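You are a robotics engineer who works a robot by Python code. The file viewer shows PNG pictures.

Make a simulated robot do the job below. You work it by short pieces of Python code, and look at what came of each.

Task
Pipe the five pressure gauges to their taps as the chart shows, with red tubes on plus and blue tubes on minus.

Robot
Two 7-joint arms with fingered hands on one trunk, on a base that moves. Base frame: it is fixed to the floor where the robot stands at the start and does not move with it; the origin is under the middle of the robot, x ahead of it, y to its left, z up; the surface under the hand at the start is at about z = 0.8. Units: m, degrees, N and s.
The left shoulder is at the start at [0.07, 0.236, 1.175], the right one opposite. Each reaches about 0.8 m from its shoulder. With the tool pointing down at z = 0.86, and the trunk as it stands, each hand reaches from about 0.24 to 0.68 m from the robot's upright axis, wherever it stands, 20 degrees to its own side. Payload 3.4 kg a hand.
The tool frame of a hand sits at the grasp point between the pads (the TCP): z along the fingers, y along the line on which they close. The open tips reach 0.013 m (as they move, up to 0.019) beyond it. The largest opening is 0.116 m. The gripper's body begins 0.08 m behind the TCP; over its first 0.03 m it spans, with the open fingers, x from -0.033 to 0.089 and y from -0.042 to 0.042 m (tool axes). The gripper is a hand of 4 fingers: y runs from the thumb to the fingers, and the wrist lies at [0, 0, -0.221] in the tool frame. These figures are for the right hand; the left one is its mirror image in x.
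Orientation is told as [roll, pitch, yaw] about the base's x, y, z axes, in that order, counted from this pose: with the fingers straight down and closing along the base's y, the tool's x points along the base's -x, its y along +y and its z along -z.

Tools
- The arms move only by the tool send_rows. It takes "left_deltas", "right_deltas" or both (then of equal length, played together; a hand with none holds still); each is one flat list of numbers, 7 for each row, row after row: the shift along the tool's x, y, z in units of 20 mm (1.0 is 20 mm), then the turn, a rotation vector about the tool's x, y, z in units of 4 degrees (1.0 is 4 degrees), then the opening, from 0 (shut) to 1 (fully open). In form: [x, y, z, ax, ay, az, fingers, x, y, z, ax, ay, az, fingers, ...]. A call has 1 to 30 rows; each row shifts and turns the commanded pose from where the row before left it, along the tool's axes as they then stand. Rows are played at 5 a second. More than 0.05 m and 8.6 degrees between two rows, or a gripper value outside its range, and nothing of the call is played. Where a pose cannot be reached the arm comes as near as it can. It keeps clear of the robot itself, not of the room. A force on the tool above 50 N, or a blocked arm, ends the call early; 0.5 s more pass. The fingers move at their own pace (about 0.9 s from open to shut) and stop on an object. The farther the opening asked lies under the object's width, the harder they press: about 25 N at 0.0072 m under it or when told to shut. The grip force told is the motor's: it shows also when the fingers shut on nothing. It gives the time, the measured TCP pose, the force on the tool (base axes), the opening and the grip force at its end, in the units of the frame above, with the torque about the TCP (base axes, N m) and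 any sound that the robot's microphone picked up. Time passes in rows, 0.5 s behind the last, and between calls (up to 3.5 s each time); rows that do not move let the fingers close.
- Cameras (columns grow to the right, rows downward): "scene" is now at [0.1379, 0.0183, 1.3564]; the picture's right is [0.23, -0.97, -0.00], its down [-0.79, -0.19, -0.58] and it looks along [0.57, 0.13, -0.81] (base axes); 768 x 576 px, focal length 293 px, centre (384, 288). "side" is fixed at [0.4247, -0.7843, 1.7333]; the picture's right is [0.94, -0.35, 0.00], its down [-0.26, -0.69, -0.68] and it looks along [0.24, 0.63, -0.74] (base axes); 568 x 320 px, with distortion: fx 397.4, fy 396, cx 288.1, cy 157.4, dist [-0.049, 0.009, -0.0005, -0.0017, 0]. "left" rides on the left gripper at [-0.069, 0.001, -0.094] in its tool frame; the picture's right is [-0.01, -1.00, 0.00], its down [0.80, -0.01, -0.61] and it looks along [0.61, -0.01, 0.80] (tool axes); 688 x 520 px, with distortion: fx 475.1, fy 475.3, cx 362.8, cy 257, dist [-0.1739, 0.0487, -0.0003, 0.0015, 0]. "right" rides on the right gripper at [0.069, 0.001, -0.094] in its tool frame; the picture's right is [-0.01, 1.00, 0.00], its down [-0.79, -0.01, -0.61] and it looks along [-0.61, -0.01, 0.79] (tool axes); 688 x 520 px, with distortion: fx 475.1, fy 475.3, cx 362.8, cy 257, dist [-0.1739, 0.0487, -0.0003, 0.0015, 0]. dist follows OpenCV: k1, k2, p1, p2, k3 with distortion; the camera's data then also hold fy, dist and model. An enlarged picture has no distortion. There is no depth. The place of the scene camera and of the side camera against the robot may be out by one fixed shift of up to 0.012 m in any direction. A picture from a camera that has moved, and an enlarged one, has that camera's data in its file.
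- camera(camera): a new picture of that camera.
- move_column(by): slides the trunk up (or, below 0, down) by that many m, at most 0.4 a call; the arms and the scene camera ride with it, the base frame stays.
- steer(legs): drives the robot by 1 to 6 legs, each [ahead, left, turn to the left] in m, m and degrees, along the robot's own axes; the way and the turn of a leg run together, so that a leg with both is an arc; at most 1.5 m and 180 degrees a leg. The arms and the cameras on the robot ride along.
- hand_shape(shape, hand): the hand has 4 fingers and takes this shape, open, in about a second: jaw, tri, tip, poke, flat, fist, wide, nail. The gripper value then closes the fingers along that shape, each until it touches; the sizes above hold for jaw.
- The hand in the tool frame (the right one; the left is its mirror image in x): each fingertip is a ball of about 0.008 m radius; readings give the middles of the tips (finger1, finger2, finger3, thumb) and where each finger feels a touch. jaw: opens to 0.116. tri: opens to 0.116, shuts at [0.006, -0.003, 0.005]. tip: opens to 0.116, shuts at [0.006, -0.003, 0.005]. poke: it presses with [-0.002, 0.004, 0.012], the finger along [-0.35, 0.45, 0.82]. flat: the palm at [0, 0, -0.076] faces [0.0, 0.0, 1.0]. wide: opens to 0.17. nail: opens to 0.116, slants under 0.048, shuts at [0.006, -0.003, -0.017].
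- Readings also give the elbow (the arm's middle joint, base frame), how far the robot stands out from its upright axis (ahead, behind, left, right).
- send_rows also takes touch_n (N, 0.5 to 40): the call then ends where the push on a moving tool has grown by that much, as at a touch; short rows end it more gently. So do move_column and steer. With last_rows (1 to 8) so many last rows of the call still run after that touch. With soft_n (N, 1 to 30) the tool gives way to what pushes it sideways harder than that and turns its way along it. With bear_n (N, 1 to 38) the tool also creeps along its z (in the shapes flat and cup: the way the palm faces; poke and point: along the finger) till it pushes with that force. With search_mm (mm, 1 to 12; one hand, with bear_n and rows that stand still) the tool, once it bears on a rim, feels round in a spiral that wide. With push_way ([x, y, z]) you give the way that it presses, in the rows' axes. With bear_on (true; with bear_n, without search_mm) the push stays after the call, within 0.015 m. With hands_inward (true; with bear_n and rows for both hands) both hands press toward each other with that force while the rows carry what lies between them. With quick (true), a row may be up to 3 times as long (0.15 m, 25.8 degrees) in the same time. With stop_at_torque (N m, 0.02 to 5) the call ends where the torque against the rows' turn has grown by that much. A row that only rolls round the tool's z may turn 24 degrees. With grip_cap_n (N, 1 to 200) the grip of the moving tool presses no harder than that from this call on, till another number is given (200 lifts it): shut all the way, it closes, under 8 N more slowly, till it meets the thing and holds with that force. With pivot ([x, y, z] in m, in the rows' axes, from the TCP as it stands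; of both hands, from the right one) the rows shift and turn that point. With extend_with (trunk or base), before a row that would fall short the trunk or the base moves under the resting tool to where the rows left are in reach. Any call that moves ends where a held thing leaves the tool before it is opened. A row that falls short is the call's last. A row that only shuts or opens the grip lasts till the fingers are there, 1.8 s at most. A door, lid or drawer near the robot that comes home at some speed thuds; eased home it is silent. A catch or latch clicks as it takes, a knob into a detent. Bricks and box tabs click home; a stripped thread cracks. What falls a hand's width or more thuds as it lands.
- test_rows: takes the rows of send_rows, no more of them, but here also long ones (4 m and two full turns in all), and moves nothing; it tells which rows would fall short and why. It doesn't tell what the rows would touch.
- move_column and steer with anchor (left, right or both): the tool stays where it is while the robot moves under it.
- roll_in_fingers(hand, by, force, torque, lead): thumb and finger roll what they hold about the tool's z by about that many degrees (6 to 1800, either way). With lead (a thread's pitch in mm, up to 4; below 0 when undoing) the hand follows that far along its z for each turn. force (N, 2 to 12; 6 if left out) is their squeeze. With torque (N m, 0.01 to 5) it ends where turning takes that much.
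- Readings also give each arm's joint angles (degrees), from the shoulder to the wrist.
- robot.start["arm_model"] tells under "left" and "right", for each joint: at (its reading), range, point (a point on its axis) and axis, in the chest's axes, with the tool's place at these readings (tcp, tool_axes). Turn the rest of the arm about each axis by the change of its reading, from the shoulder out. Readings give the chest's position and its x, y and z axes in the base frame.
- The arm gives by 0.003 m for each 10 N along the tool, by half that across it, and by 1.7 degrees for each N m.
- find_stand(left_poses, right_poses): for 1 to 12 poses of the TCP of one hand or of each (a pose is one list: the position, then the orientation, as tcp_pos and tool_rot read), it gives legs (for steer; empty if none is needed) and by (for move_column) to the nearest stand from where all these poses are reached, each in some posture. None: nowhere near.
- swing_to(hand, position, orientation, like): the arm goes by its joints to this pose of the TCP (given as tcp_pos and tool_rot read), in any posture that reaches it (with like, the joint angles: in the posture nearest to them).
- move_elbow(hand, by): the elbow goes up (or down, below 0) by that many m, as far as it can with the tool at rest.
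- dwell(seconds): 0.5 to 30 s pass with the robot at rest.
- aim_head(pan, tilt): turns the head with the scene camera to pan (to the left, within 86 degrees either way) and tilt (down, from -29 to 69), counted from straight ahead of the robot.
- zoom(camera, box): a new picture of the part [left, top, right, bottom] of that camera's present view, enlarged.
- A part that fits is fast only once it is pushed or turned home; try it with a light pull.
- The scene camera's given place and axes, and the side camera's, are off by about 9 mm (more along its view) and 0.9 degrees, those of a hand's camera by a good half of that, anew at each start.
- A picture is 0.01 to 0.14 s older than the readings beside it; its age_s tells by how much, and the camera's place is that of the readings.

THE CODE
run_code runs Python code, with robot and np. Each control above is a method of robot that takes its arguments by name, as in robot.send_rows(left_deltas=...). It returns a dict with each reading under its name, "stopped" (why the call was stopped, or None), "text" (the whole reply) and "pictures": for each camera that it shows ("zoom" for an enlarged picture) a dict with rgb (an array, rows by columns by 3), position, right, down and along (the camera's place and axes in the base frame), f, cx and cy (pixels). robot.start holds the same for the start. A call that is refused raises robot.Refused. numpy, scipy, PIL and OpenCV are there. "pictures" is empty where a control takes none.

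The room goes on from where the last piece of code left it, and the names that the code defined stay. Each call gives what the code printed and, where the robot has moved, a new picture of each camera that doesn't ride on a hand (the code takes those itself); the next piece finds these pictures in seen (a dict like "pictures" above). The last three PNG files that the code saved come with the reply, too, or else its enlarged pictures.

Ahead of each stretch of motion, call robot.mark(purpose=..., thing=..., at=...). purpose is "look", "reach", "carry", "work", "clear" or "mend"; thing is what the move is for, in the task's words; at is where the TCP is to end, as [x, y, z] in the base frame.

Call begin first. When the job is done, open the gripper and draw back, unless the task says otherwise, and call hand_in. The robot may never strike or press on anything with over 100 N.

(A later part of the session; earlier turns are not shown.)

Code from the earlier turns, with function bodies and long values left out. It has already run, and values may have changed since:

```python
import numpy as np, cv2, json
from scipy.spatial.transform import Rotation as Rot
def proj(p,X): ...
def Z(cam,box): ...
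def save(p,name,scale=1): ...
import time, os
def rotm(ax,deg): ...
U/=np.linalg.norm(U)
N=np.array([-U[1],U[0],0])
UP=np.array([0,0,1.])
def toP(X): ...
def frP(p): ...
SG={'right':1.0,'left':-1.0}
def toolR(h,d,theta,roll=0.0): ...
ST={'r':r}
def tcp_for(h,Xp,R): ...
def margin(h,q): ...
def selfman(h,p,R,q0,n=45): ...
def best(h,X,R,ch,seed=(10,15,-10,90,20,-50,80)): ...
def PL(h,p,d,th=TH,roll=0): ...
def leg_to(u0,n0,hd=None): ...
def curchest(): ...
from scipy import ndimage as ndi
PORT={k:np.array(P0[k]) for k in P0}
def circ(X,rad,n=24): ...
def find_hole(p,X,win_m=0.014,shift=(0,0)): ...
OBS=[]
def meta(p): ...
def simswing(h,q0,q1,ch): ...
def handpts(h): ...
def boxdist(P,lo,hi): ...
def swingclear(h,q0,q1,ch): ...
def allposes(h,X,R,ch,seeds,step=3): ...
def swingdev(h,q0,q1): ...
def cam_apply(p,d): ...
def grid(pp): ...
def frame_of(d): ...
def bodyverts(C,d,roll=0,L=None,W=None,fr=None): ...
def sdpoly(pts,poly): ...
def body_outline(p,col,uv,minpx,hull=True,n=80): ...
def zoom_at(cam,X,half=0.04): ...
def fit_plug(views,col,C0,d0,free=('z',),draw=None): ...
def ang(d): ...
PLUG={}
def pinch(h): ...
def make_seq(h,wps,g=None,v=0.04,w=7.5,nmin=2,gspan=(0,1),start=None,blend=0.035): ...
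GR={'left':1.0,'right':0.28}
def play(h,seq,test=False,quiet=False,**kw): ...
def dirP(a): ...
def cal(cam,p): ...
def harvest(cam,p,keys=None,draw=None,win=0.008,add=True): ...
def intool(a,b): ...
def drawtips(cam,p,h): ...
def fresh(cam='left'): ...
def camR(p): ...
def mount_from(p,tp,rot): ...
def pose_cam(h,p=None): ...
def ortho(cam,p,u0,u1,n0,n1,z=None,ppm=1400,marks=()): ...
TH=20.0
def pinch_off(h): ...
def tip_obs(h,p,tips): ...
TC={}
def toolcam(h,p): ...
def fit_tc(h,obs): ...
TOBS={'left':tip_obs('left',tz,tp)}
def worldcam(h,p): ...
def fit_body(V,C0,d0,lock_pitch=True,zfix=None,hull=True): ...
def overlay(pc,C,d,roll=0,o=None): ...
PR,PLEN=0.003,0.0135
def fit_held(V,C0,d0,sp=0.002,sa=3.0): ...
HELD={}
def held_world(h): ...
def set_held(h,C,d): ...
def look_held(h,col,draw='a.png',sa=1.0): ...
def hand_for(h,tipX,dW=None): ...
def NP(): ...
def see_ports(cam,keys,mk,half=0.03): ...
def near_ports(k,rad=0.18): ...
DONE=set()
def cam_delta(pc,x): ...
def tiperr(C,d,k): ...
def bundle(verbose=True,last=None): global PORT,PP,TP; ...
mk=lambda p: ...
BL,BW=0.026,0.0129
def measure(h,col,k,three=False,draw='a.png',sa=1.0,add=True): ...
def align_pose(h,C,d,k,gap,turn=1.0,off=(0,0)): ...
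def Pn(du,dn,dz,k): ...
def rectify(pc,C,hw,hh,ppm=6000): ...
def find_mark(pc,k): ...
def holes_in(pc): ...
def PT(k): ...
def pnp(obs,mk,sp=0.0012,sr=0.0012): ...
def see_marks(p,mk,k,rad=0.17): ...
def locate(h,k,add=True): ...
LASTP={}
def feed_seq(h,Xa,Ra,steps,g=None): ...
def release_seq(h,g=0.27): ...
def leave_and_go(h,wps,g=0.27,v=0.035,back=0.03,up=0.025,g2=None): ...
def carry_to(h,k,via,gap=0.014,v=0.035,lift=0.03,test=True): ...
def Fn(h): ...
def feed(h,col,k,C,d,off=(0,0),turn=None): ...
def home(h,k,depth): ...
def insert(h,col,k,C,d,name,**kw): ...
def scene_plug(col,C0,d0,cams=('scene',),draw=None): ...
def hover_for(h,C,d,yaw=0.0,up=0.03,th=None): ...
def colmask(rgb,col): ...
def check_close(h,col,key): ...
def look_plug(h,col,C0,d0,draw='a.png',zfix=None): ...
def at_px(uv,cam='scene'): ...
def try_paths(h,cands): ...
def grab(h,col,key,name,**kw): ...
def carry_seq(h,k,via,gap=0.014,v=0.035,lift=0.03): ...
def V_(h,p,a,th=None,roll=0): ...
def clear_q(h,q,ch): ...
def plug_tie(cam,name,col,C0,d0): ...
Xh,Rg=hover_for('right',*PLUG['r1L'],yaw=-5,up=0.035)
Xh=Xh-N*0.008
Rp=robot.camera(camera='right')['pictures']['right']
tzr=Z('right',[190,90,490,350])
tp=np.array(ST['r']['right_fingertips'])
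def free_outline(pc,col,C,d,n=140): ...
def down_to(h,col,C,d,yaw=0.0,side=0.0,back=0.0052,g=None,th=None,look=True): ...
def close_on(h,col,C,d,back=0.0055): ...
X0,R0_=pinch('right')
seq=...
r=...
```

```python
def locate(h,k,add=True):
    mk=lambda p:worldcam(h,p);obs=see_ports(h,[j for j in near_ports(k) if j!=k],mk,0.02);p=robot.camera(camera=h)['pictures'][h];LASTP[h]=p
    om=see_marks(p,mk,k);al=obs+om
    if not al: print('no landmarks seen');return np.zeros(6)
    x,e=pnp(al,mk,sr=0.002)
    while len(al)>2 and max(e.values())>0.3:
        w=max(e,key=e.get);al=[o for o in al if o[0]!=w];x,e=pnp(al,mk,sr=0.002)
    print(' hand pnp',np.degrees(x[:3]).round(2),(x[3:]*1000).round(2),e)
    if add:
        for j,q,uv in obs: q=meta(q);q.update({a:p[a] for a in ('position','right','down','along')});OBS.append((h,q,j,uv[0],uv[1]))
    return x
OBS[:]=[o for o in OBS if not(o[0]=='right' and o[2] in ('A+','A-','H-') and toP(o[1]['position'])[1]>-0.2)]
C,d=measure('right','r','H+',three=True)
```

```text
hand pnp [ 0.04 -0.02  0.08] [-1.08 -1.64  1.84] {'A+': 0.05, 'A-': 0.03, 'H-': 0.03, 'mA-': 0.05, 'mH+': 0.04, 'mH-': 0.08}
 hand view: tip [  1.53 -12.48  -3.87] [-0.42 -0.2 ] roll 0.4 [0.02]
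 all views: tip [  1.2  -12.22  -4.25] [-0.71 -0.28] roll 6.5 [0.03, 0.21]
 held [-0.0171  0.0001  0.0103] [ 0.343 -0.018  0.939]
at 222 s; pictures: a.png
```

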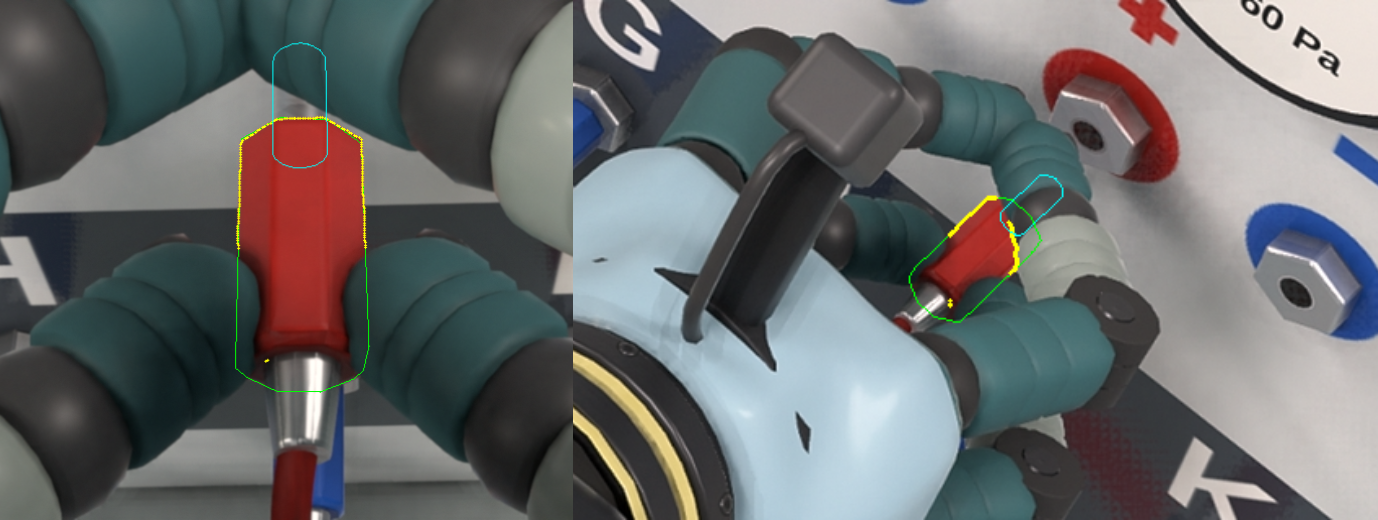

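```python
def home(h,k,depth):
    X,R=pinch(h);rem=0.0135-depth/1000+0.0030;n=max(2,int(np.ceil(rem/0.0022)));res=play(h,feed_seq(h,X,R,list(np.linspace(0,rem,n+1)[1:])),touch_n=14)
    snap='snap' in res['text'];f=-Fn(h)
    if not snap: print('NO SNAP');return False
    X,R=pinch(h);b=0.0032+max(f,0)*0.0005;res=play(h,feed_seq(h,X,R,[-b*0.55,-b,-b,-b]));print(' pull %.1f N, moved %.1f mm'%(Fn(h),(pinch(h)[0]-X)@NP()*1000))
    save(zoom_at(h,held_world(h)[0],0.026),'c.png');return True
ok,C,d=insert('right','r','H+',C,d,'red tube into HATCH plus',off=(-0.0002,-0.0002))
```

```text
t 223.3 stopped: None
right P [ 0.4921 -0.0356  1.0099] rot [-0.6, 69.6, -159.0] F [-0.1 -1.4 -0.3] w 0.0158 gf 24.8 q [4.6, 13.3, 4.8, 125.5, 11.7, -60.7, 94.5] elb [ 0.51 -0.49  0.91]
  > right_touch: [-, [-0.0189, 0.0064, 0.0018], [-0.0198, -0.0066, 0.0019], -]
  > right joints allow a turn about the tool's z of: [50.0, -350.0]
   err mm [-0.8  0.5  0.6] deg [0. 0. 0.] pinch [ 0.492  -0.0376  0.9903] rows 7
 hand pnp [-0.01 -0.01  0.06] [-0.73  0.57  0.85] {'A+': 0.02, 'mA-': 0.05, 'mH+': 0.08, 'mH-': 0.06}
 hand view: tip [ 0.06  2.35 -0.56] [ 0.19 -0.28] roll 0.3 [0.01]
 held [-0.0175  0.0004  0.0106] [ 0.344 -0.002  0.939]
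t 226.2 stopped: None
right P [ 0.4917 -0.0289  1.0098] rot [-0.7, 69.6, -159.2] F [  1.2 -11.8   0. ] w 0.0159 gf 24.9 q [6.6, 13.0, 4.1, 123.0, 11.2, -60.2, 94.3] elb [ 0.5  -0.49  0.92]
  > right_touch: [-, [-0.019, 0.006, 0.0021], [-0.0187, -0.0067, 0.0018], -]
  > right joints allow a turn about the tool's z of: [50.0, -350.0]
   err mm [-0.3 -7.4 -0.1] deg [ 0.    0.03 -0.11] pinch [ 0.4916 -0.0309  0.9902] rows 7
NO SNAP
at 226 s; pictures: scene, side, a.png
```

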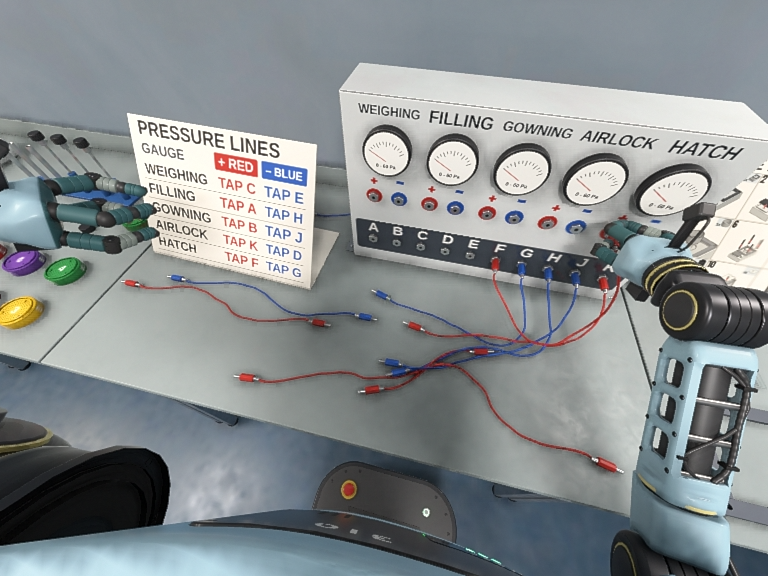

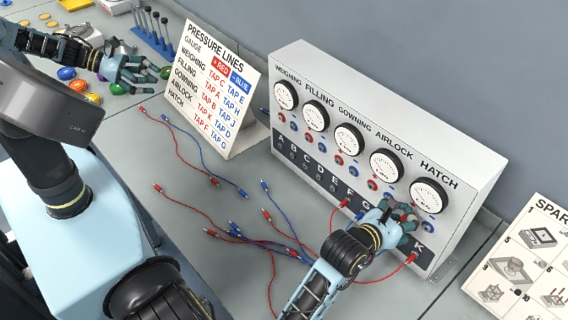

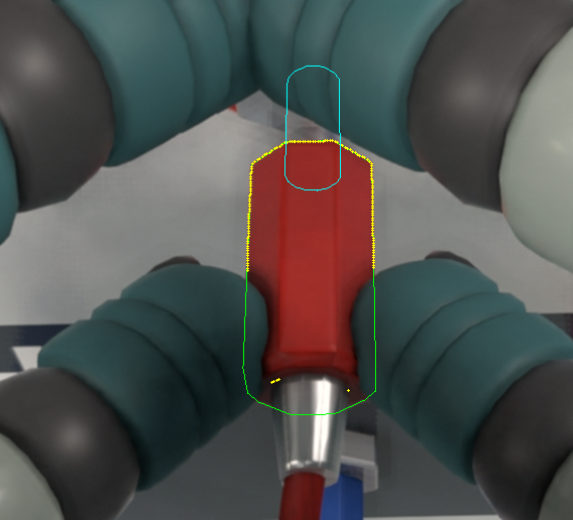

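```python
C,d=measure('right','r','H+',three=True,add=False,sa=2);save(LASTP['right'],'b.png')
```

```text
hand pnp [ 0.03 -0.01  0.05] [-0.73 -0.95  1.31] {'A+': 0.04, 'mA-': 0.04, 'mH+': 0.12, 'mH-': 0.06}
 hand view: tip [ 0.08  9.74 -0.23] [ 0.93 -0.13] roll 0.4 [0.02]
 all views: tip [ 0.07  9.66 -0.02] [0.96 0.16] roll 1.0 [0.01, 0.39, 0.04]
 held [-0.0179  0.0004  0.0097] [0.351 0.009 0.936]
at 230 s; pictures: a.png, b.png
```

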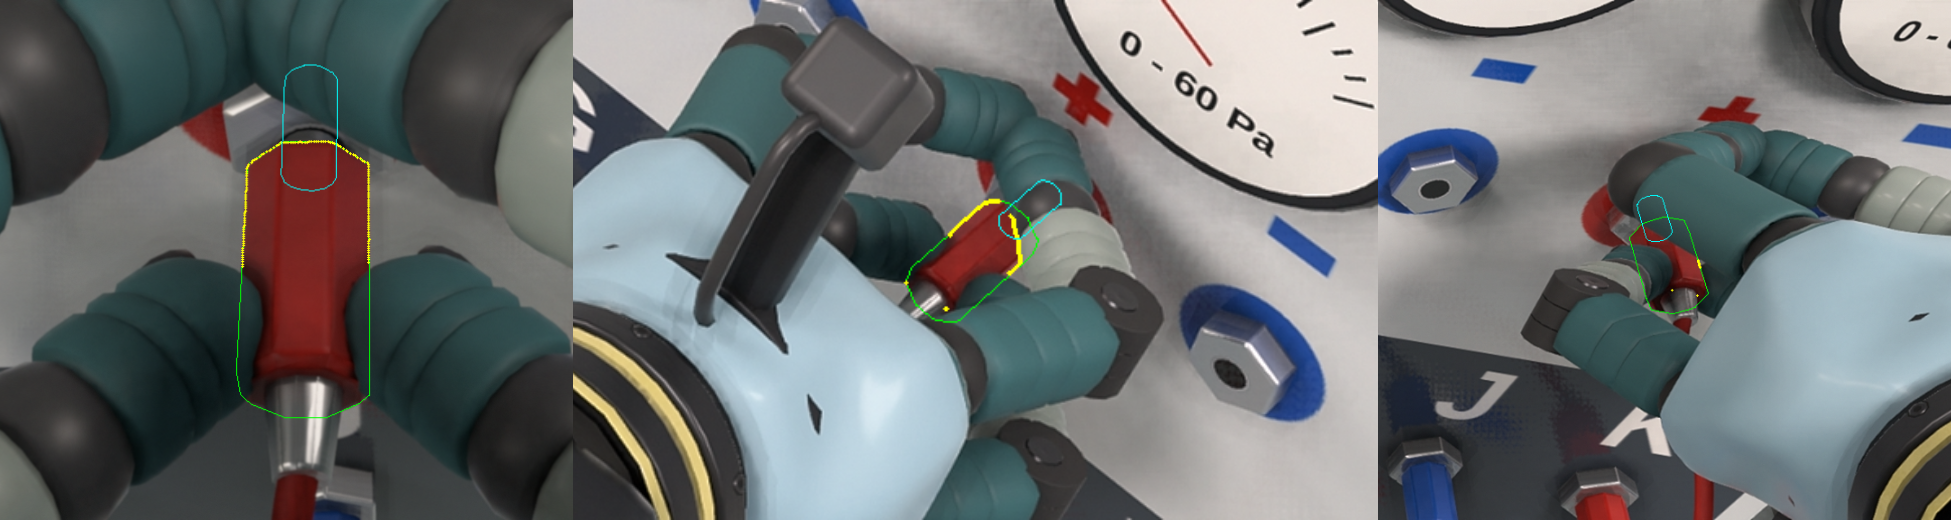

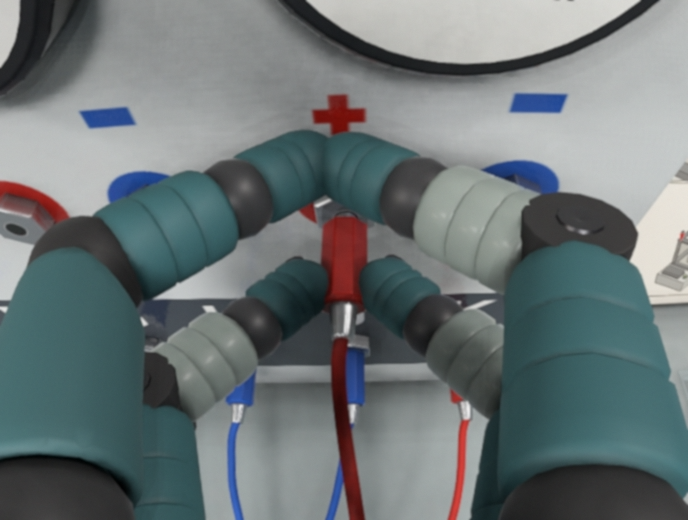

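```python
def pull_check(h):
    f=-Fn(h);X,R=pinch(h);b=0.0034+max(f,0)*0.00055;res=play(h,feed_seq(h,X,R,[-b*0.55,-b,-b,-b]));print(' pull %.1f N, moved %.1f mm'%(Fn(h),(pinch(h)[0]-X)@NP()*1000))
    save(zoom_at(h,held_world(h)[0],0.026),'c.png')
def home(h,k,depth,extra=0.0048):
    X,R=pinch(h);rem=0.0135-depth/1000+extra;n=max(2,int(np.ceil(rem/0.0024)));res=play(h,feed_seq(h,X,R,list(np.linspace(0,rem,n+1)[1:])),touch_n=19)
    if 'snap' not in res['text'] and -Fn(h)<17:
        X,R=pinch(h);res=play(h,feed_seq(h,X,R,[0.0017,0.0034]),touch_n=9)
    if 'snap' not in res['text']: print('NO SNAP');return False
    pull_check(h);return True
X,R=pinch('right');r=play('right',feed_seq('right',X,R,[0.002,0.004]),touch_n=10)
if 'snap' in r['text']: pull_check('right')
```

```text
t 232.8 stopped: None
right P [ 0.4918 -0.0254  1.0102] rot [-0.7, 69.5, -159.3] F [  1.1 -12.3  -0.5] w 0.0159 gf 24.6 q [7.6, 13.0, 4.0, 122.0, 11.3, -60.2, 94.2] elb [ 0.5  -0.48  0.92]
  > right_touch: [-, [-0.0184, 0.0057, 0.0023], [-0.0196, -0.0072, 0.0022], -]
  > right joints allow a turn about the tool's z of: [50.0, -350.0]
  > heard: snap
   err mm [ 0.1 -0.5  0.4] deg [-0.1  0.  -0.1] pinch [ 0.4917 -0.0274  0.9907] rows 2
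t 233.7 stopped: None
right P [ 0.4916 -0.0268  1.0089] rot [-0.8, 69.9, -159.2] F [ 0.5  4.  -0.1] w 0.0158 gf 25.3 q [6.3, 12.9, 4.4, 123.3, 11.4, -59.7, 94.1] elb [ 0.5  -0.49  0.91]
  > right_touch: [-, [-0.0192, 0.0055, 0.002], [-0.0189, -0.0061, 0.0018], -]
  > right joints allow a turn about the tool's z of: [50.0, -350.0]
   err mm [-0.3  8.8 -1.3] deg [0.4  0.03 0.19] pinch [ 0.4915 -0.0287  0.9893] rows 4
 pull 4.0 N, moved -1.3 mm
at 234 s; pictures: scene, side, c.png
```

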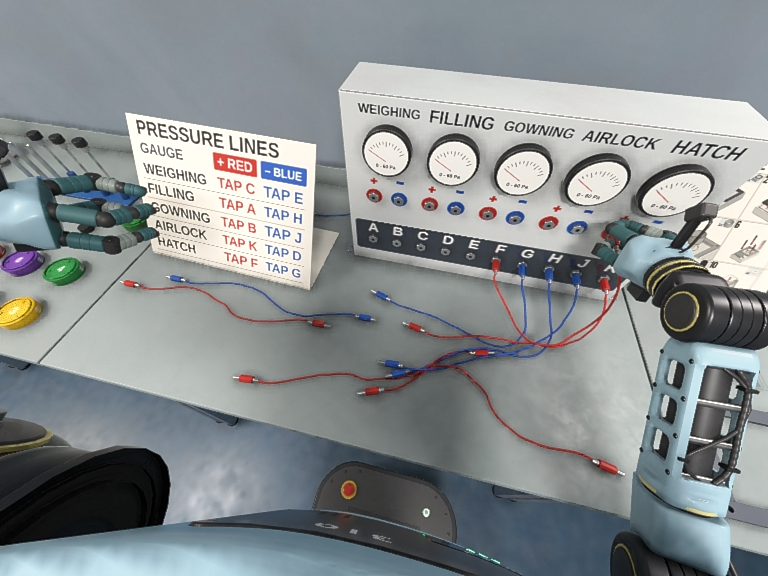

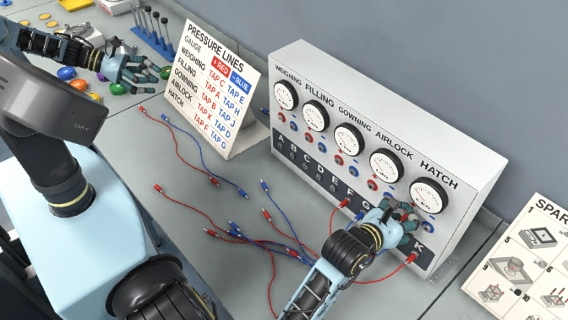

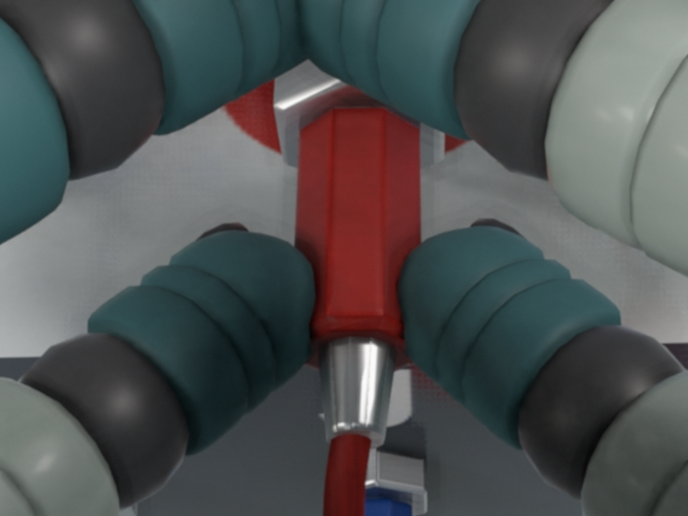

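```python
DONE.add('H+')
PLUG['r2L']=scene_plug('r',*PLUG['r2L'])
Xh,Rg=hover_for('right',*PLUG['r2L'],yaw=0,up=0.035)
seq=try_paths('right',[leave_and_go('right',[V_('right',[0.40,-0.13,1.0],a),V_('right',[0.22,-0.17,0.91],160),(Xh,Rg)],v=0.045,back=0.042,up=0.018) for a in (110,125,100)])
robot.mark(purpose='clear',thing='red tube in HATCH plus',at=seq[6][0].tolist())
r=play('right',seq)
save(robot.camera(camera='right')['pictures']['right'],'a.png')
save(zoom_at('side',frP([0.42,-0.08,0.9]),0.14),'b.png',1.5)
```

```text
seen [ 0.1809 -0.1728  0.8064] 169.5 rms 0.16
path 0 16 rows
t 240.5 stopped: None
right P [ 0.1905 -0.1729  0.8642] rot [0.5, 70.1, -78.8] F [-0.   0.2 -0.4] w 0.0311 gf 0.0 q [7.4, 21.9, -26.0, 101.9, 83.2, -57.1, 24.1] elb [ 0.53 -0.49  0.92]
  > right joints allow a turn about the tool's z of: [150.0, -190.0]
   err mm [0.1 1.7 2.2] deg [ 0.19  0.07 -0.22] pinch [ 0.1922 -0.1732  0.8446] rows 16
at 241 s; pictures: scene, side, a.png, b.png
```

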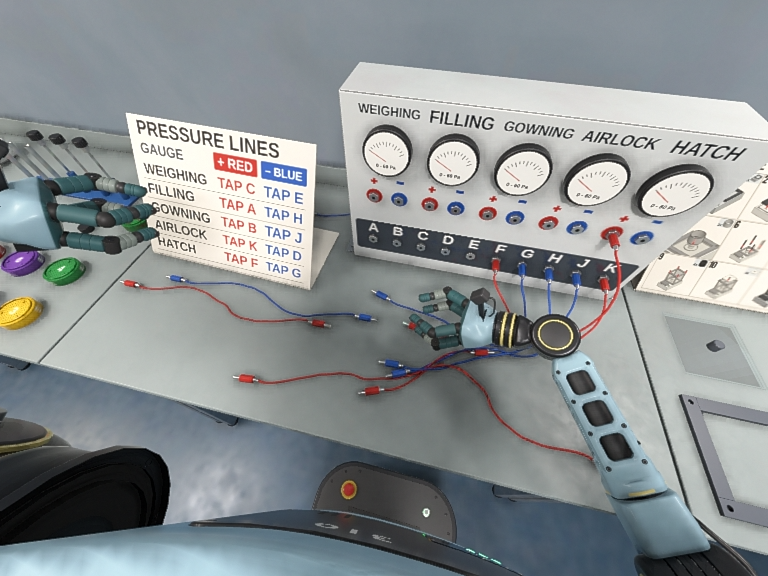

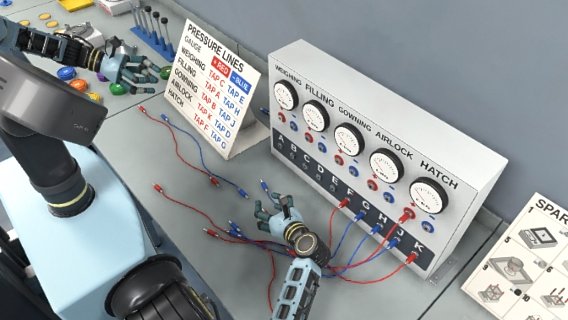

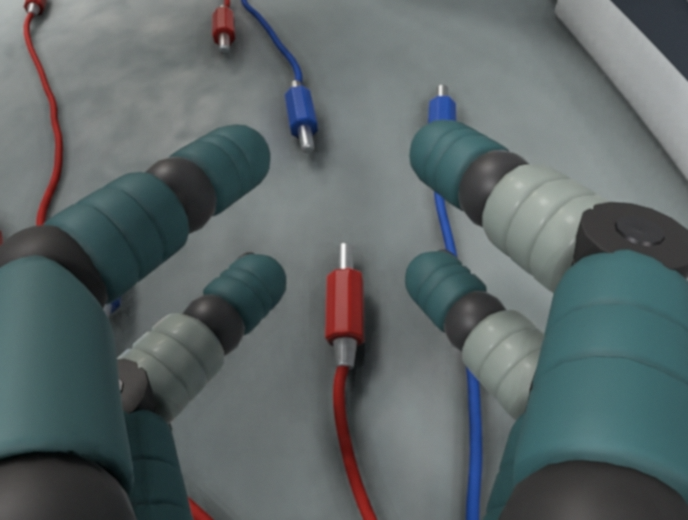

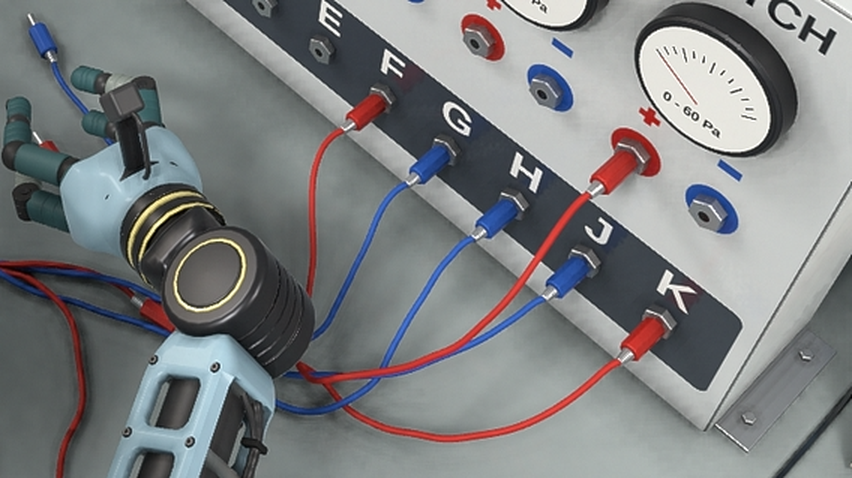

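```python
ok=grab('right','r','r2L','free end of the red tube from tap K',yaw=0)
```

```text
plug [ 0.1814 -0.1723  0.8059] ang 169.7 roll -5.5 res [0.03]
t 243.4 stopped: stopped in row 10 (right hand): the force on the tool changed by as much as was asked; the commanded pose now lies on the row's line, as far along as the tool got
right P [ 0.185  -0.176   0.8274] rot [-1.2, 69.6, -80.0] F [-0.1  0.4  1.3] w 0.0313 gf 0.1 q [6.9, 19.7, -27.2, 95.3, 84.4, -56.2, 17.7] elb [ 0.52 -0.49  0.92]
  > right joints allow a turn about the tool's z of: [160.0, -190.0]
  > stopped in row 10 (right hand): the force on the tool changed by as much as was asked; the commanded pose now lies on the row's line, as far along as the tool got
   err mm [ 0.2 -3.1  5.7] deg [-0.48 -0.31  0.03] pinch [ 0.1869 -0.1765  0.8078] rows 12
plug [ 0.1808 -0.1737  0.8061] ang 169.5 roll -0.8 res [0.06]
 plug centre from pinch: along 6.5 side -1.7 up -1.7
t 249.2 stopped: None
right P [ 0.1844 -0.1764  0.8269] rot [-1.4, 69.9, -80.1] F [-0.4  0.1  0.1] w 0.0156 gf 25.3 q [6.9, 19.6, -27.3, 95.2, 84.4, -56.2, 17.6] elb [ 0.52 -0.49  0.92]
  > right_touch: [-, [-0.0189, 0.0073, 0.0025], [-0.0183, -0.0077, 0.0019], -]
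  > right joints allow a turn about the tool's z of: [160.0, -190.0]
   err mm [-0.6 -0.3 -0.5] deg [-0.01  0.31  0.09] pinch [ 0.1862 -0.1768  0.8073] rows 2
[[0.0191, 0.0023, -0.0008], [-0.019, 0.0112, 0.0026], [-0.019, -0.0117, 0.0025], [0.019, -0.0078, 0.0005]]
held tool [-0.0179  0.0008  0.0092] [ 0.346 -0.006  0.938] world [ 0.1821 -0.1753  0.8069] ang 170.1 pitch 0.2 roll -2.9 [0.03]
at 249 s; pictures: scene, side, a.png, b.png, c.png
```

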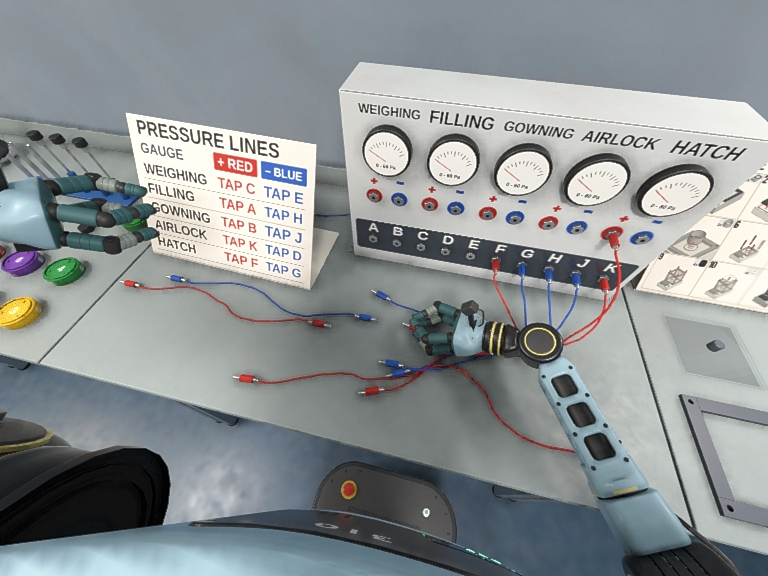

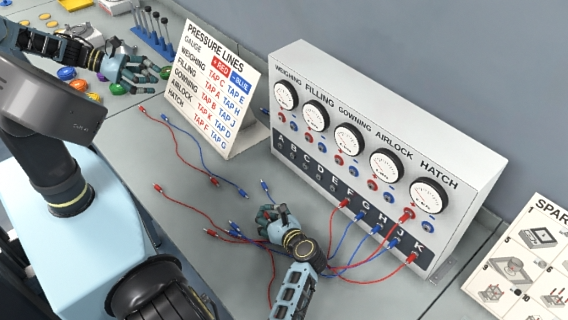

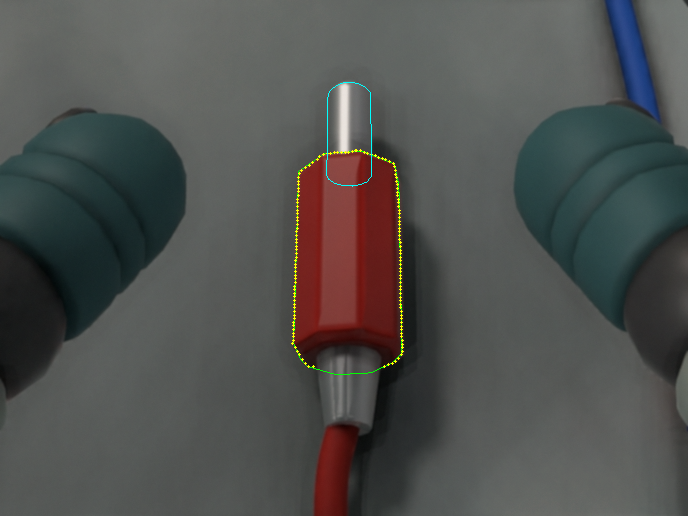

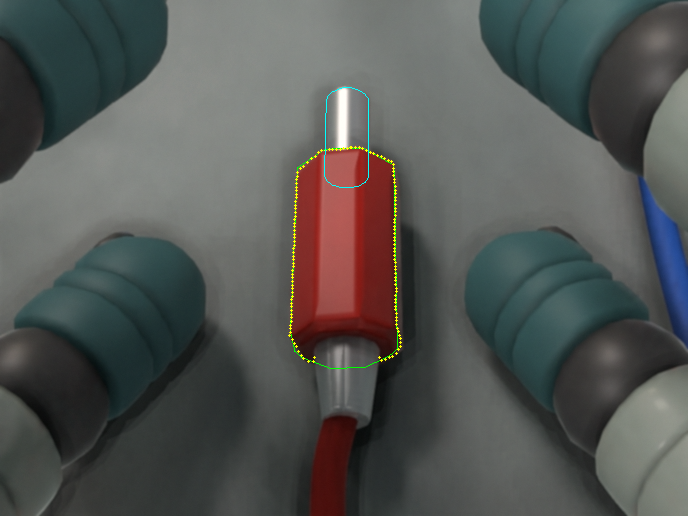

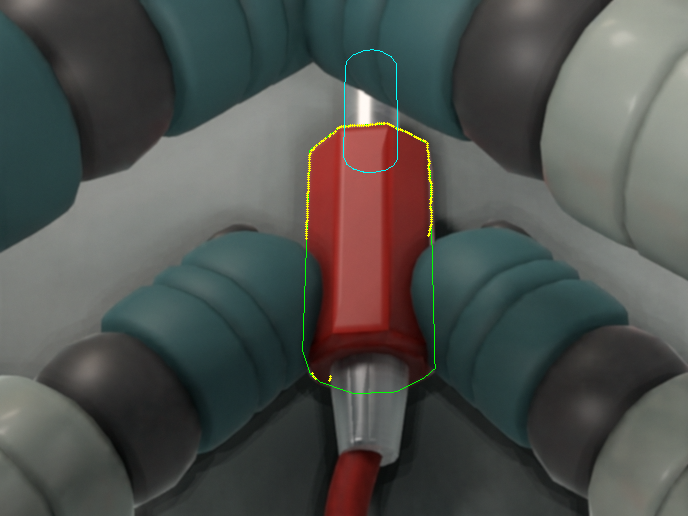

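```python
def carry(h,col,k,name,cands):
    seq=try_paths(h,cands)
    if not seq: return None,None
    robot.mark(purpose='carry',thing=name,at=seq[-1][0].tolist())
    res=play(h,seq);print(res[h+'_fingertips']);time.sleep(1.2);C,d=measure(h,col,k,three=True);save(LASTP[h],'b.png');return C,d
C,d=carry('right','r','A+','red tube to AIRLOCK plus',[carry_seq('right','A+',[V_('right',[0.25,-0.16,0.90],a1_),V_('right',[0.35,-0.115,0.975],a2_)],lift=0.025,v=0.04) for a1_,a2_ in [(145,105),(135,98),(150,115)]])
```

```text
path 0 13 rows
t 254.7 stopped: None
right P [ 0.379  -0.0518  1.0113] rot [0.0, 70.2, -158.2] F [ 1.   0.3 -0.3] w 0.0153 gf 25.2 q [2.0, -7.8, -9.2, 128.8, -12.6, -61.4, 92.2] elb [ 0.4  -0.51  0.9 ]
  > right_touch: [-, [-0.0188, 0.0059, 0.0016], [-0.0191, -0.007, 0.0019], -]
  > right joints allow a turn about the tool's z of: [0.0, -360.0]
   err mm [-2.1 -0.5  2.1] deg [0.46 0.   0.07] pinch [ 0.379  -0.0535  0.9917] rows 13
[[0.0191, 0.0023, -0.0008], [-0.019, 0.0112, 0.0026], [-0.019, -0.0117, 0.0025], [0.019, -0.0078, 0.0005]]
 hand pnp [ 0.07 -0.03 -0.02] [-0.29 -0.21  1.33] {'E': 0.03, 'G+': 0.02, 'A-': 0.05, 'mG-': 0.06, 'mA+': 0.08, 'mA-': 0.08}
 hand view: tip [ -2.64 -13.28   2.05] [-0.09  0.59] roll -1.9 [0.02]
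 all views: tip [ -2.65 -12.86   1.63] [-0.04  0.92] roll -2.6 [0.02, 1.14]
 held [-0.0178  0.0006  0.0096] [ 0.353 -0.001  0.936]
at 259 s; pictures: scene, side, a.png, b.png
```

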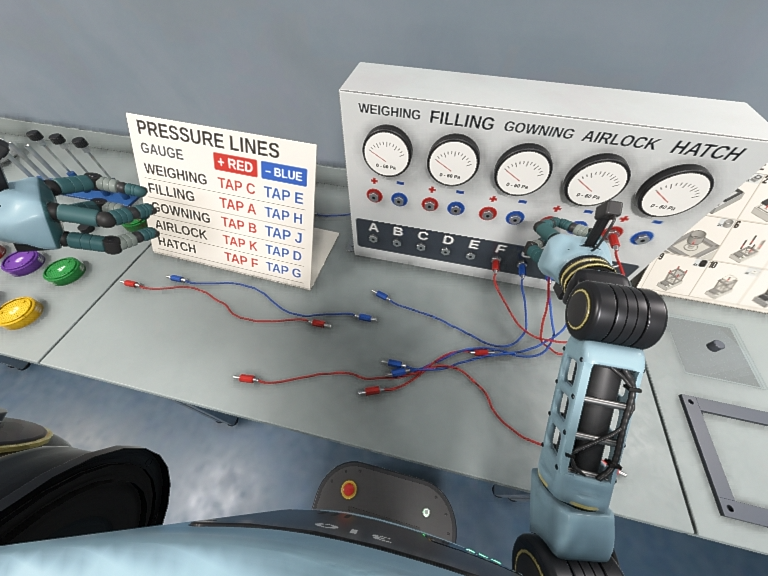

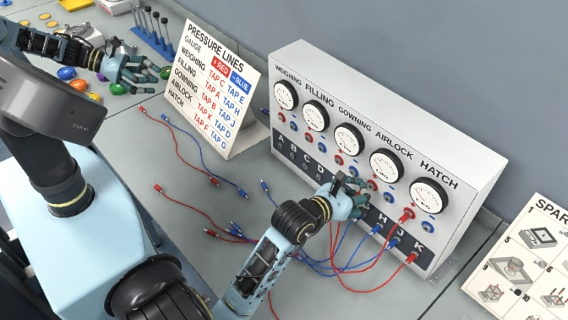

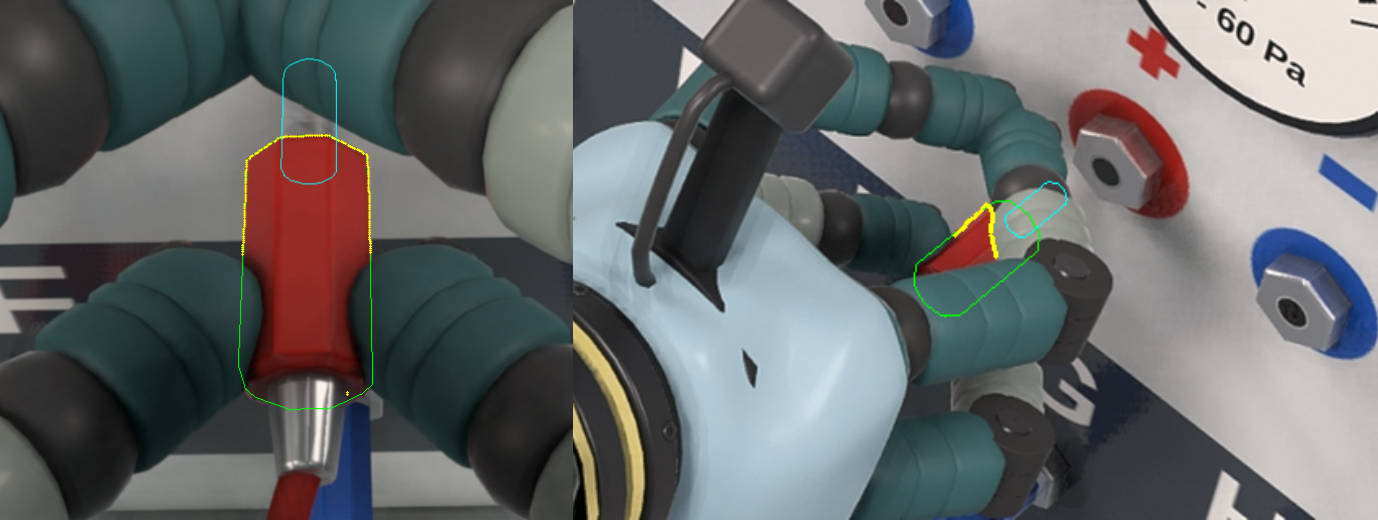

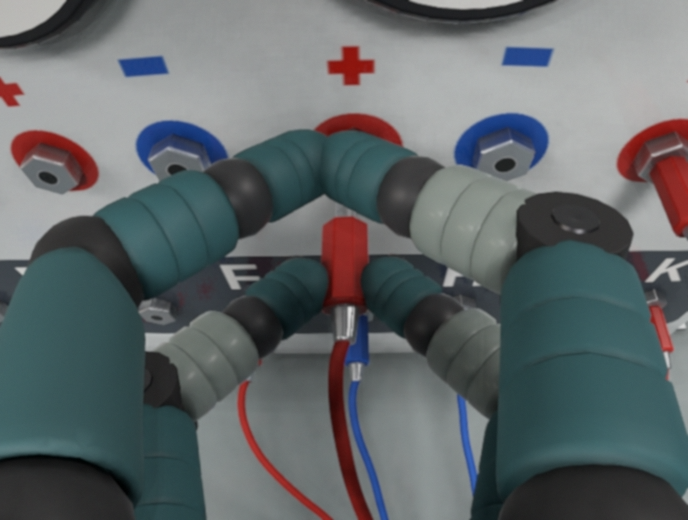

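```python
ok,C,d=insert('right','r','A+',C,d,'red tube into AIRLOCK plus',off=(0,-0.0002))
```

```text
t 260.5 stopped: None
right P [ 0.3836 -0.0355  1.0073] rot [0.1, 70.2, -158.1] F [-1.1 -1.7 -0.7] w 0.0153 gf 24.8 q [4.8, -7.6, -7.7, 125.0, -11.1, -60.4, 91.7] elb [ 0.4  -0.49  0.91]
  > right_touch: [-, [-0.0192, 0.0051, 0.0013], [-0.018, -0.0073, 0.0019], -]
  > right joints allow a turn about the tool's z of: [0.0, -360.0]
   err mm [ 2.2 -0.8 -2.2] deg [ 0.   -0.03  0.01] pinch [ 0.3837 -0.0372  0.9877] rows 7
 hand pnp [ 0.   -0.05 -0.03] [-1.26 -1.27  0.13] {'G+': 0.03, 'mG-': 0.14, 'mA+': 0.07, 'mA-': 0.02}
 hand view: tip [ 0.06  3.5  -1.21] [-1.72  1.1 ] roll -2.5 [0.02]
 held [-0.0182  0.0003  0.0097] [ 0.357 -0.03   0.934]
t 264.6 stopped: None
right P [ 0.382  -0.0243  1.0082] rot [0.0, 69.9, -158.1] F [-1.4 -9.1 -0.1] w 0.0152 gf 24.9 q [7.3, -8.0, -7.2, 122.1, -11.0, -60.2, 91.6] elb [ 0.4  -0.48  0.91]
  > right_touch: [-, [-0.0187, 0.0067, 0.0017], [-0.0181, -0.007, 0.002], -]
  > right joints allow a turn about the tool's z of: [0.0, -360.0]
  > heard: snap
   err mm [-1.5 -3.6  0.9] deg [-0.3   0.03  0.09] pinch [ 0.382  -0.0262  0.9886] rows 7
t 265.4 stopped: None
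right P [ 0.3823 -0.0243  1.0078] rot [0.0, 70.2, -158.1] F [-1.8  5.1  2.7] w 0.0151 gf 25.2 q [6.3, -7.9, -7.2, 123.2, -10.9, -59.7, 91.5] elb [ 0.4  -0.48  0.91]
  > right_touch: [-, [-0.0187, 0.0058, 0.0022], [-0.018, -0.0069, 0.0024], -]
  > right joints allow a turn about the tool's z of: [0.0, -360.0]
   err mm [ 0.3  8.4 -0.4] deg [0.3 0.  0. ] pinch [ 0.3823 -0.0261  0.9882] rows 4
 pull 5.1 N, moved 0.1 mm
at 265 s; pictures: scene, side, a.png, c.png
```

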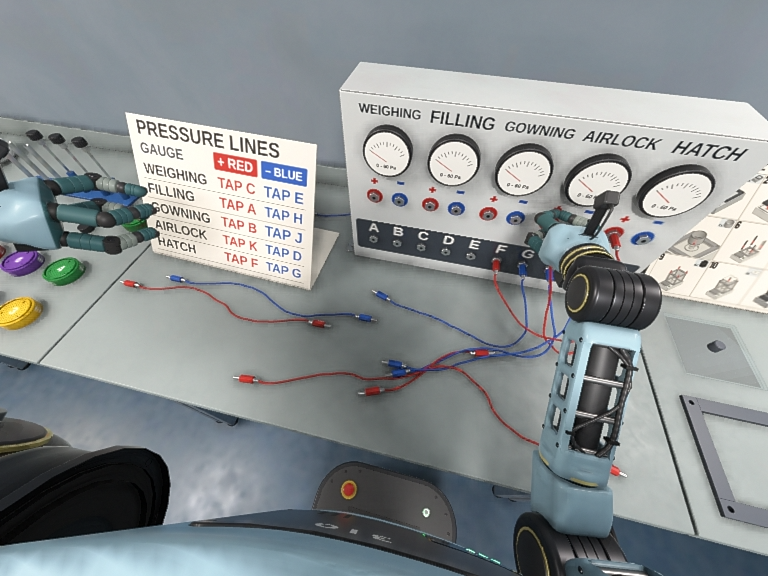

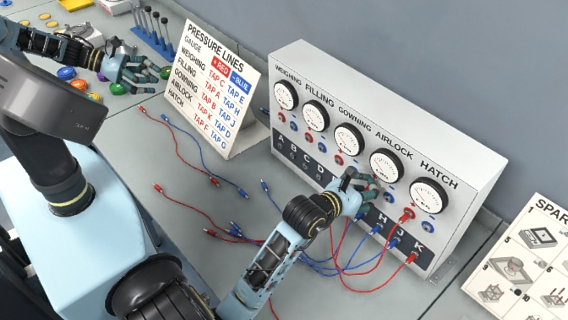

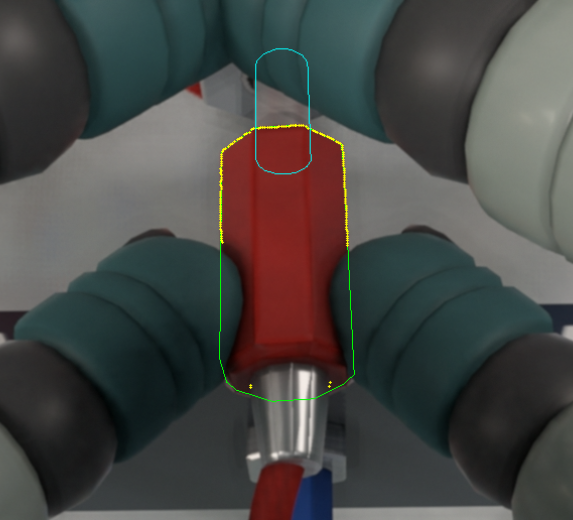

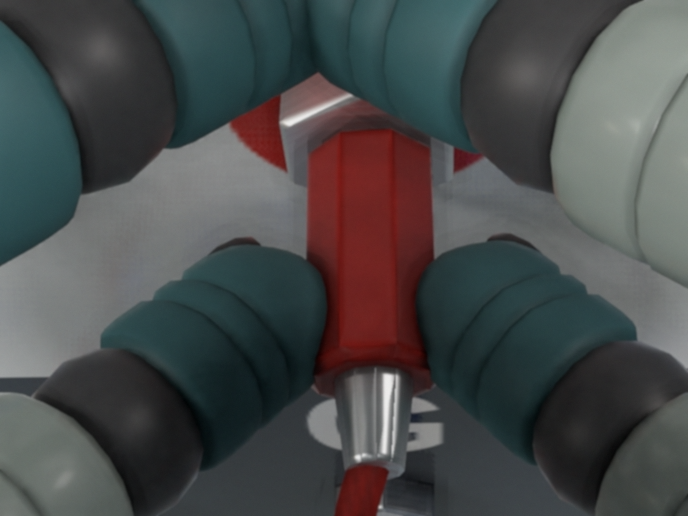

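```python
DONE.add('A+')
PLUG['b1L']=scene_plug('b',*PLUG['b1L'])
Xh,Rg=hover_for('right',*PLUG['b1L'],yaw=0,up=0.03)
seq=try_paths('right',[leave_and_go('right',[V_('right',[0.30,-0.125,1.0],a),V_('right',[0.14,-0.125,0.90],155),(Xh,Rg)],v=0.045,back=0.042,up=0.018) for a in (112,125,100)])
robot.mark(purpose='clear',thing='red tube in AIRLOCK plus',at=seq[6][0].tolist())
r=play('right',seq)
sv=zoom_at('side',frP([0.40,-0.1,0.88]),0.15)
time.sleep(0.5)
ok=grab('right','b','b1L','free end of the blue tube from tap G',yaw=0)
save(sv,'a.png',1.5)
```

```text
seen [ 0.095  -0.1114  0.8064] 161.1 rms 0.22
path 0 16 rows
t 273.3 stopped: None
right P [ 0.1056 -0.1193  0.8561] rot [-0.9, 69.9, -88.4] F [ 0.4  0.  -0.3] w 0.0315 gf 0.1 q [14.2, 5.0, -30.2, 88.5, 65.9, -49.2, 31.3] elb [ 0.45 -0.46  0.92]
  > right joints allow a turn about the tool's z of: [90.0, -210.0]
   err mm [ 2.2 -5.  -0.9] deg [-0.32  0.01 -0.11] pinch [ 0.1073 -0.12    0.8365] rows 16
plug [ 0.0962 -0.1115  0.807 ] ang 161.4 roll -0.9 res [0.03]
t 276.2 stopped: stopped in row 10 (right hand): the force on the tool changed by as much as was asked; the commanded pose now lies on the row's line, as far along as the tool got
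right P [ 0.0979 -0.1092  0.8263] rot [0.2, 70.2, -87.0] F [0.1 0.4 0.4] w 0.0311 gf 0.1 q [15.7, 2.8, -30.2, 80.0, 70.2, -47.2, 23.0] elb [ 0.44 -0.44  0.92]
  > right joints allow a turn about the tool's z of: [100.0, -200.0]
  > stopped in row 10 (right hand): the force on the tool changed by as much as was asked; the commanded pose now lies on the row's line, as far along as the tool got
   err mm [-1.6  3.4  4. ] deg [ 0.13  0.17 -0.05] pinch [ 0.0995 -0.1097  0.8067] rows 11
plug [ 0.0941 -0.1098  0.8055] ang 161.2 roll 0.4 res [0.03]
 plug centre from pinch: along 5.1 side 1.8 up -1.2
t 281.9 stopped: None
right P [ 0.0978 -0.1093  0.8263] rot [0.3, 70.2, -86.9] F [-0.3 -0.5  0.5] w 0.0147 gf 24.8 q [15.6, 2.8, -30.2, 80.1, 70.2, -47.1, 22.9] elb [ 0.44 -0.44  0.92]
  > right_touch: [-, [-0.0183, 0.0069, 0.0017], [-0.019, -0.0054, 0.002], -]
  > right joints allow a turn about the tool's z of: [100.0, -200.0]
   err mm [-0.  -0.1  0. ] deg [ 0.03 -0.01  0.01] pinch [ 0.0995 -0.1098  0.8067] rows 2
[[0.0189, 0.004, -0.0016], [-0.0192, 0.0116, 0.0024], [-0.0191, -0.0104, 0.0012], [0.0197, -0.0066, 0.0002]]
held tool [-0.017   0.0014  0.0079] [0.34  0.031 0.94 ] world [ 0.0967 -0.1074  0.8076] ang 159.6 pitch 0.1 roll 3.5 [0.02]
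at 282 s; pictures: scene, side, b.png, c.png, a.png
```

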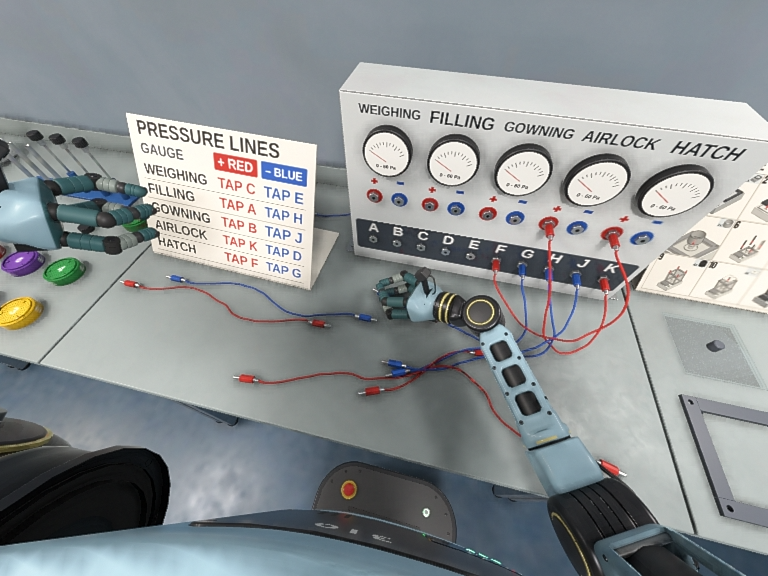

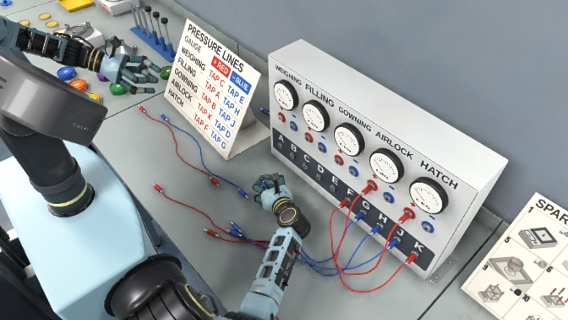

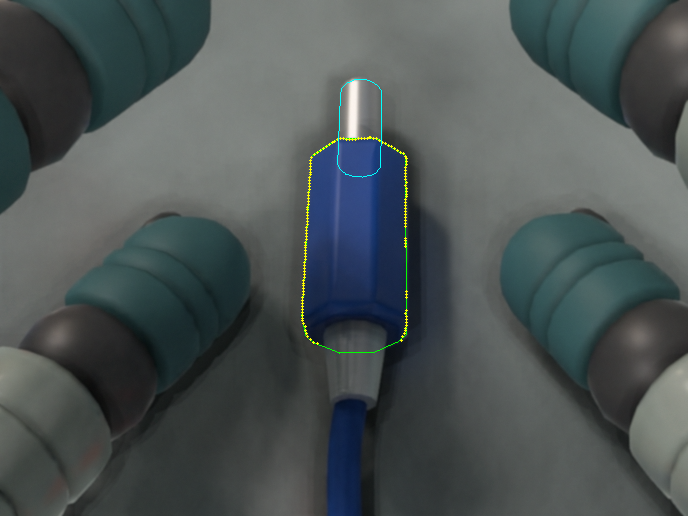

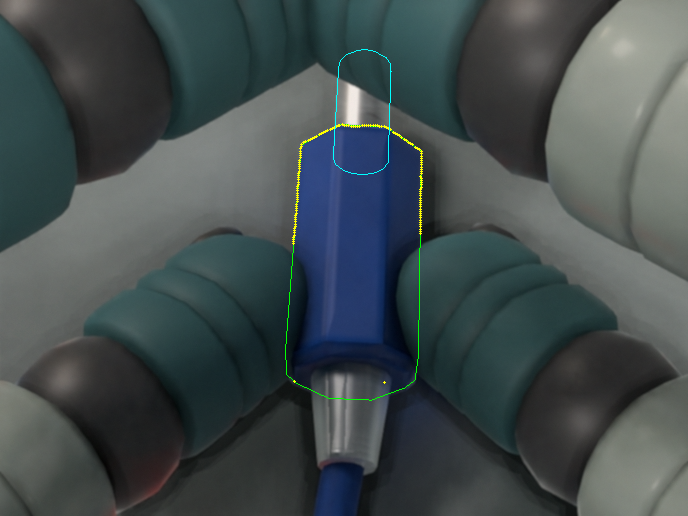

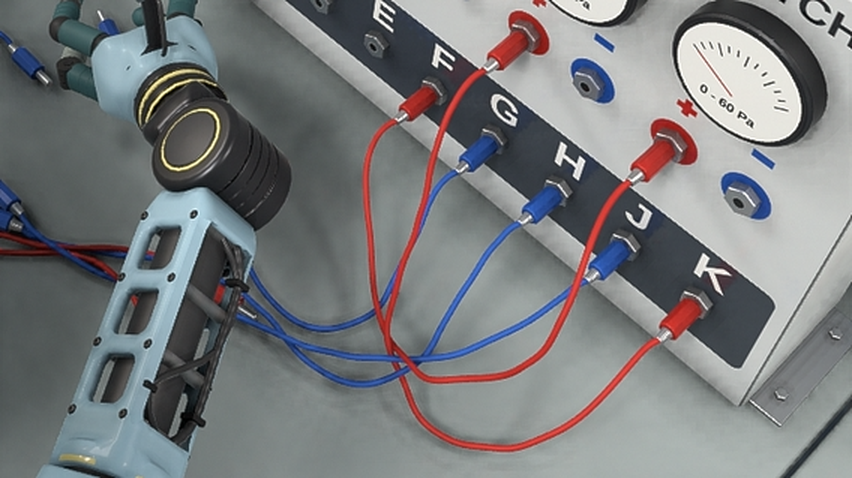

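```python
def align_pose(h,C,d,k,gap,turn=1.0,off=(0,0),gain=0.85):
    n_=NP();rv=np.cross(d,n_);Rc=Rot.from_rotvec(rv*turn).as_matrix();tip=C+d*(BL/2+PLEN);Ct,dt=held_world(h);tipr=Ct+dt*(BL/2+PLEN)
    dv=PORT[k]-n_*gap-tip;dv=n_*(dv@n_)+gain*(dv-n_*(dv@n_))+np.cross(n_,UP)*off[0]+UP*off[1]
    X,R=pinch(h);return tipr+dv+Rc@(X-tipr),Rc@R
C,d=carry('right','b','H-','blue tube to HATCH minus',[carry_seq('right','H-',[V_('right',[0.24,-0.16,0.93],a1_),V_('right',[0.40,-0.165,0.975],a2_),V_('right',[0.535,-0.15,0.985],92)],lift=0.025,v=0.04) for a1_,a2_ in [(135,105),(125,98),(145,115)]])
```

```text
0 right hand would fall short: row 9, 10 (row 9: joint 4 at its end (1 is at the shoulder); short by 0.026 m and 5.0 degrees; another posture of the arm
1 right hand would fall short: row 9, 10, 11 (row 9: joint 4 at its end (1 is at the shoulder); short by 0.035 m and 6.0 degrees; another posture of the
2 right hand would fall short: row 10, 11 (row 10: joint 4 at its end (1 is at the shoulder); short by 0.026 m and 5.0 degrees; another posture of the a
at 284 s; pictures: scene, side
```

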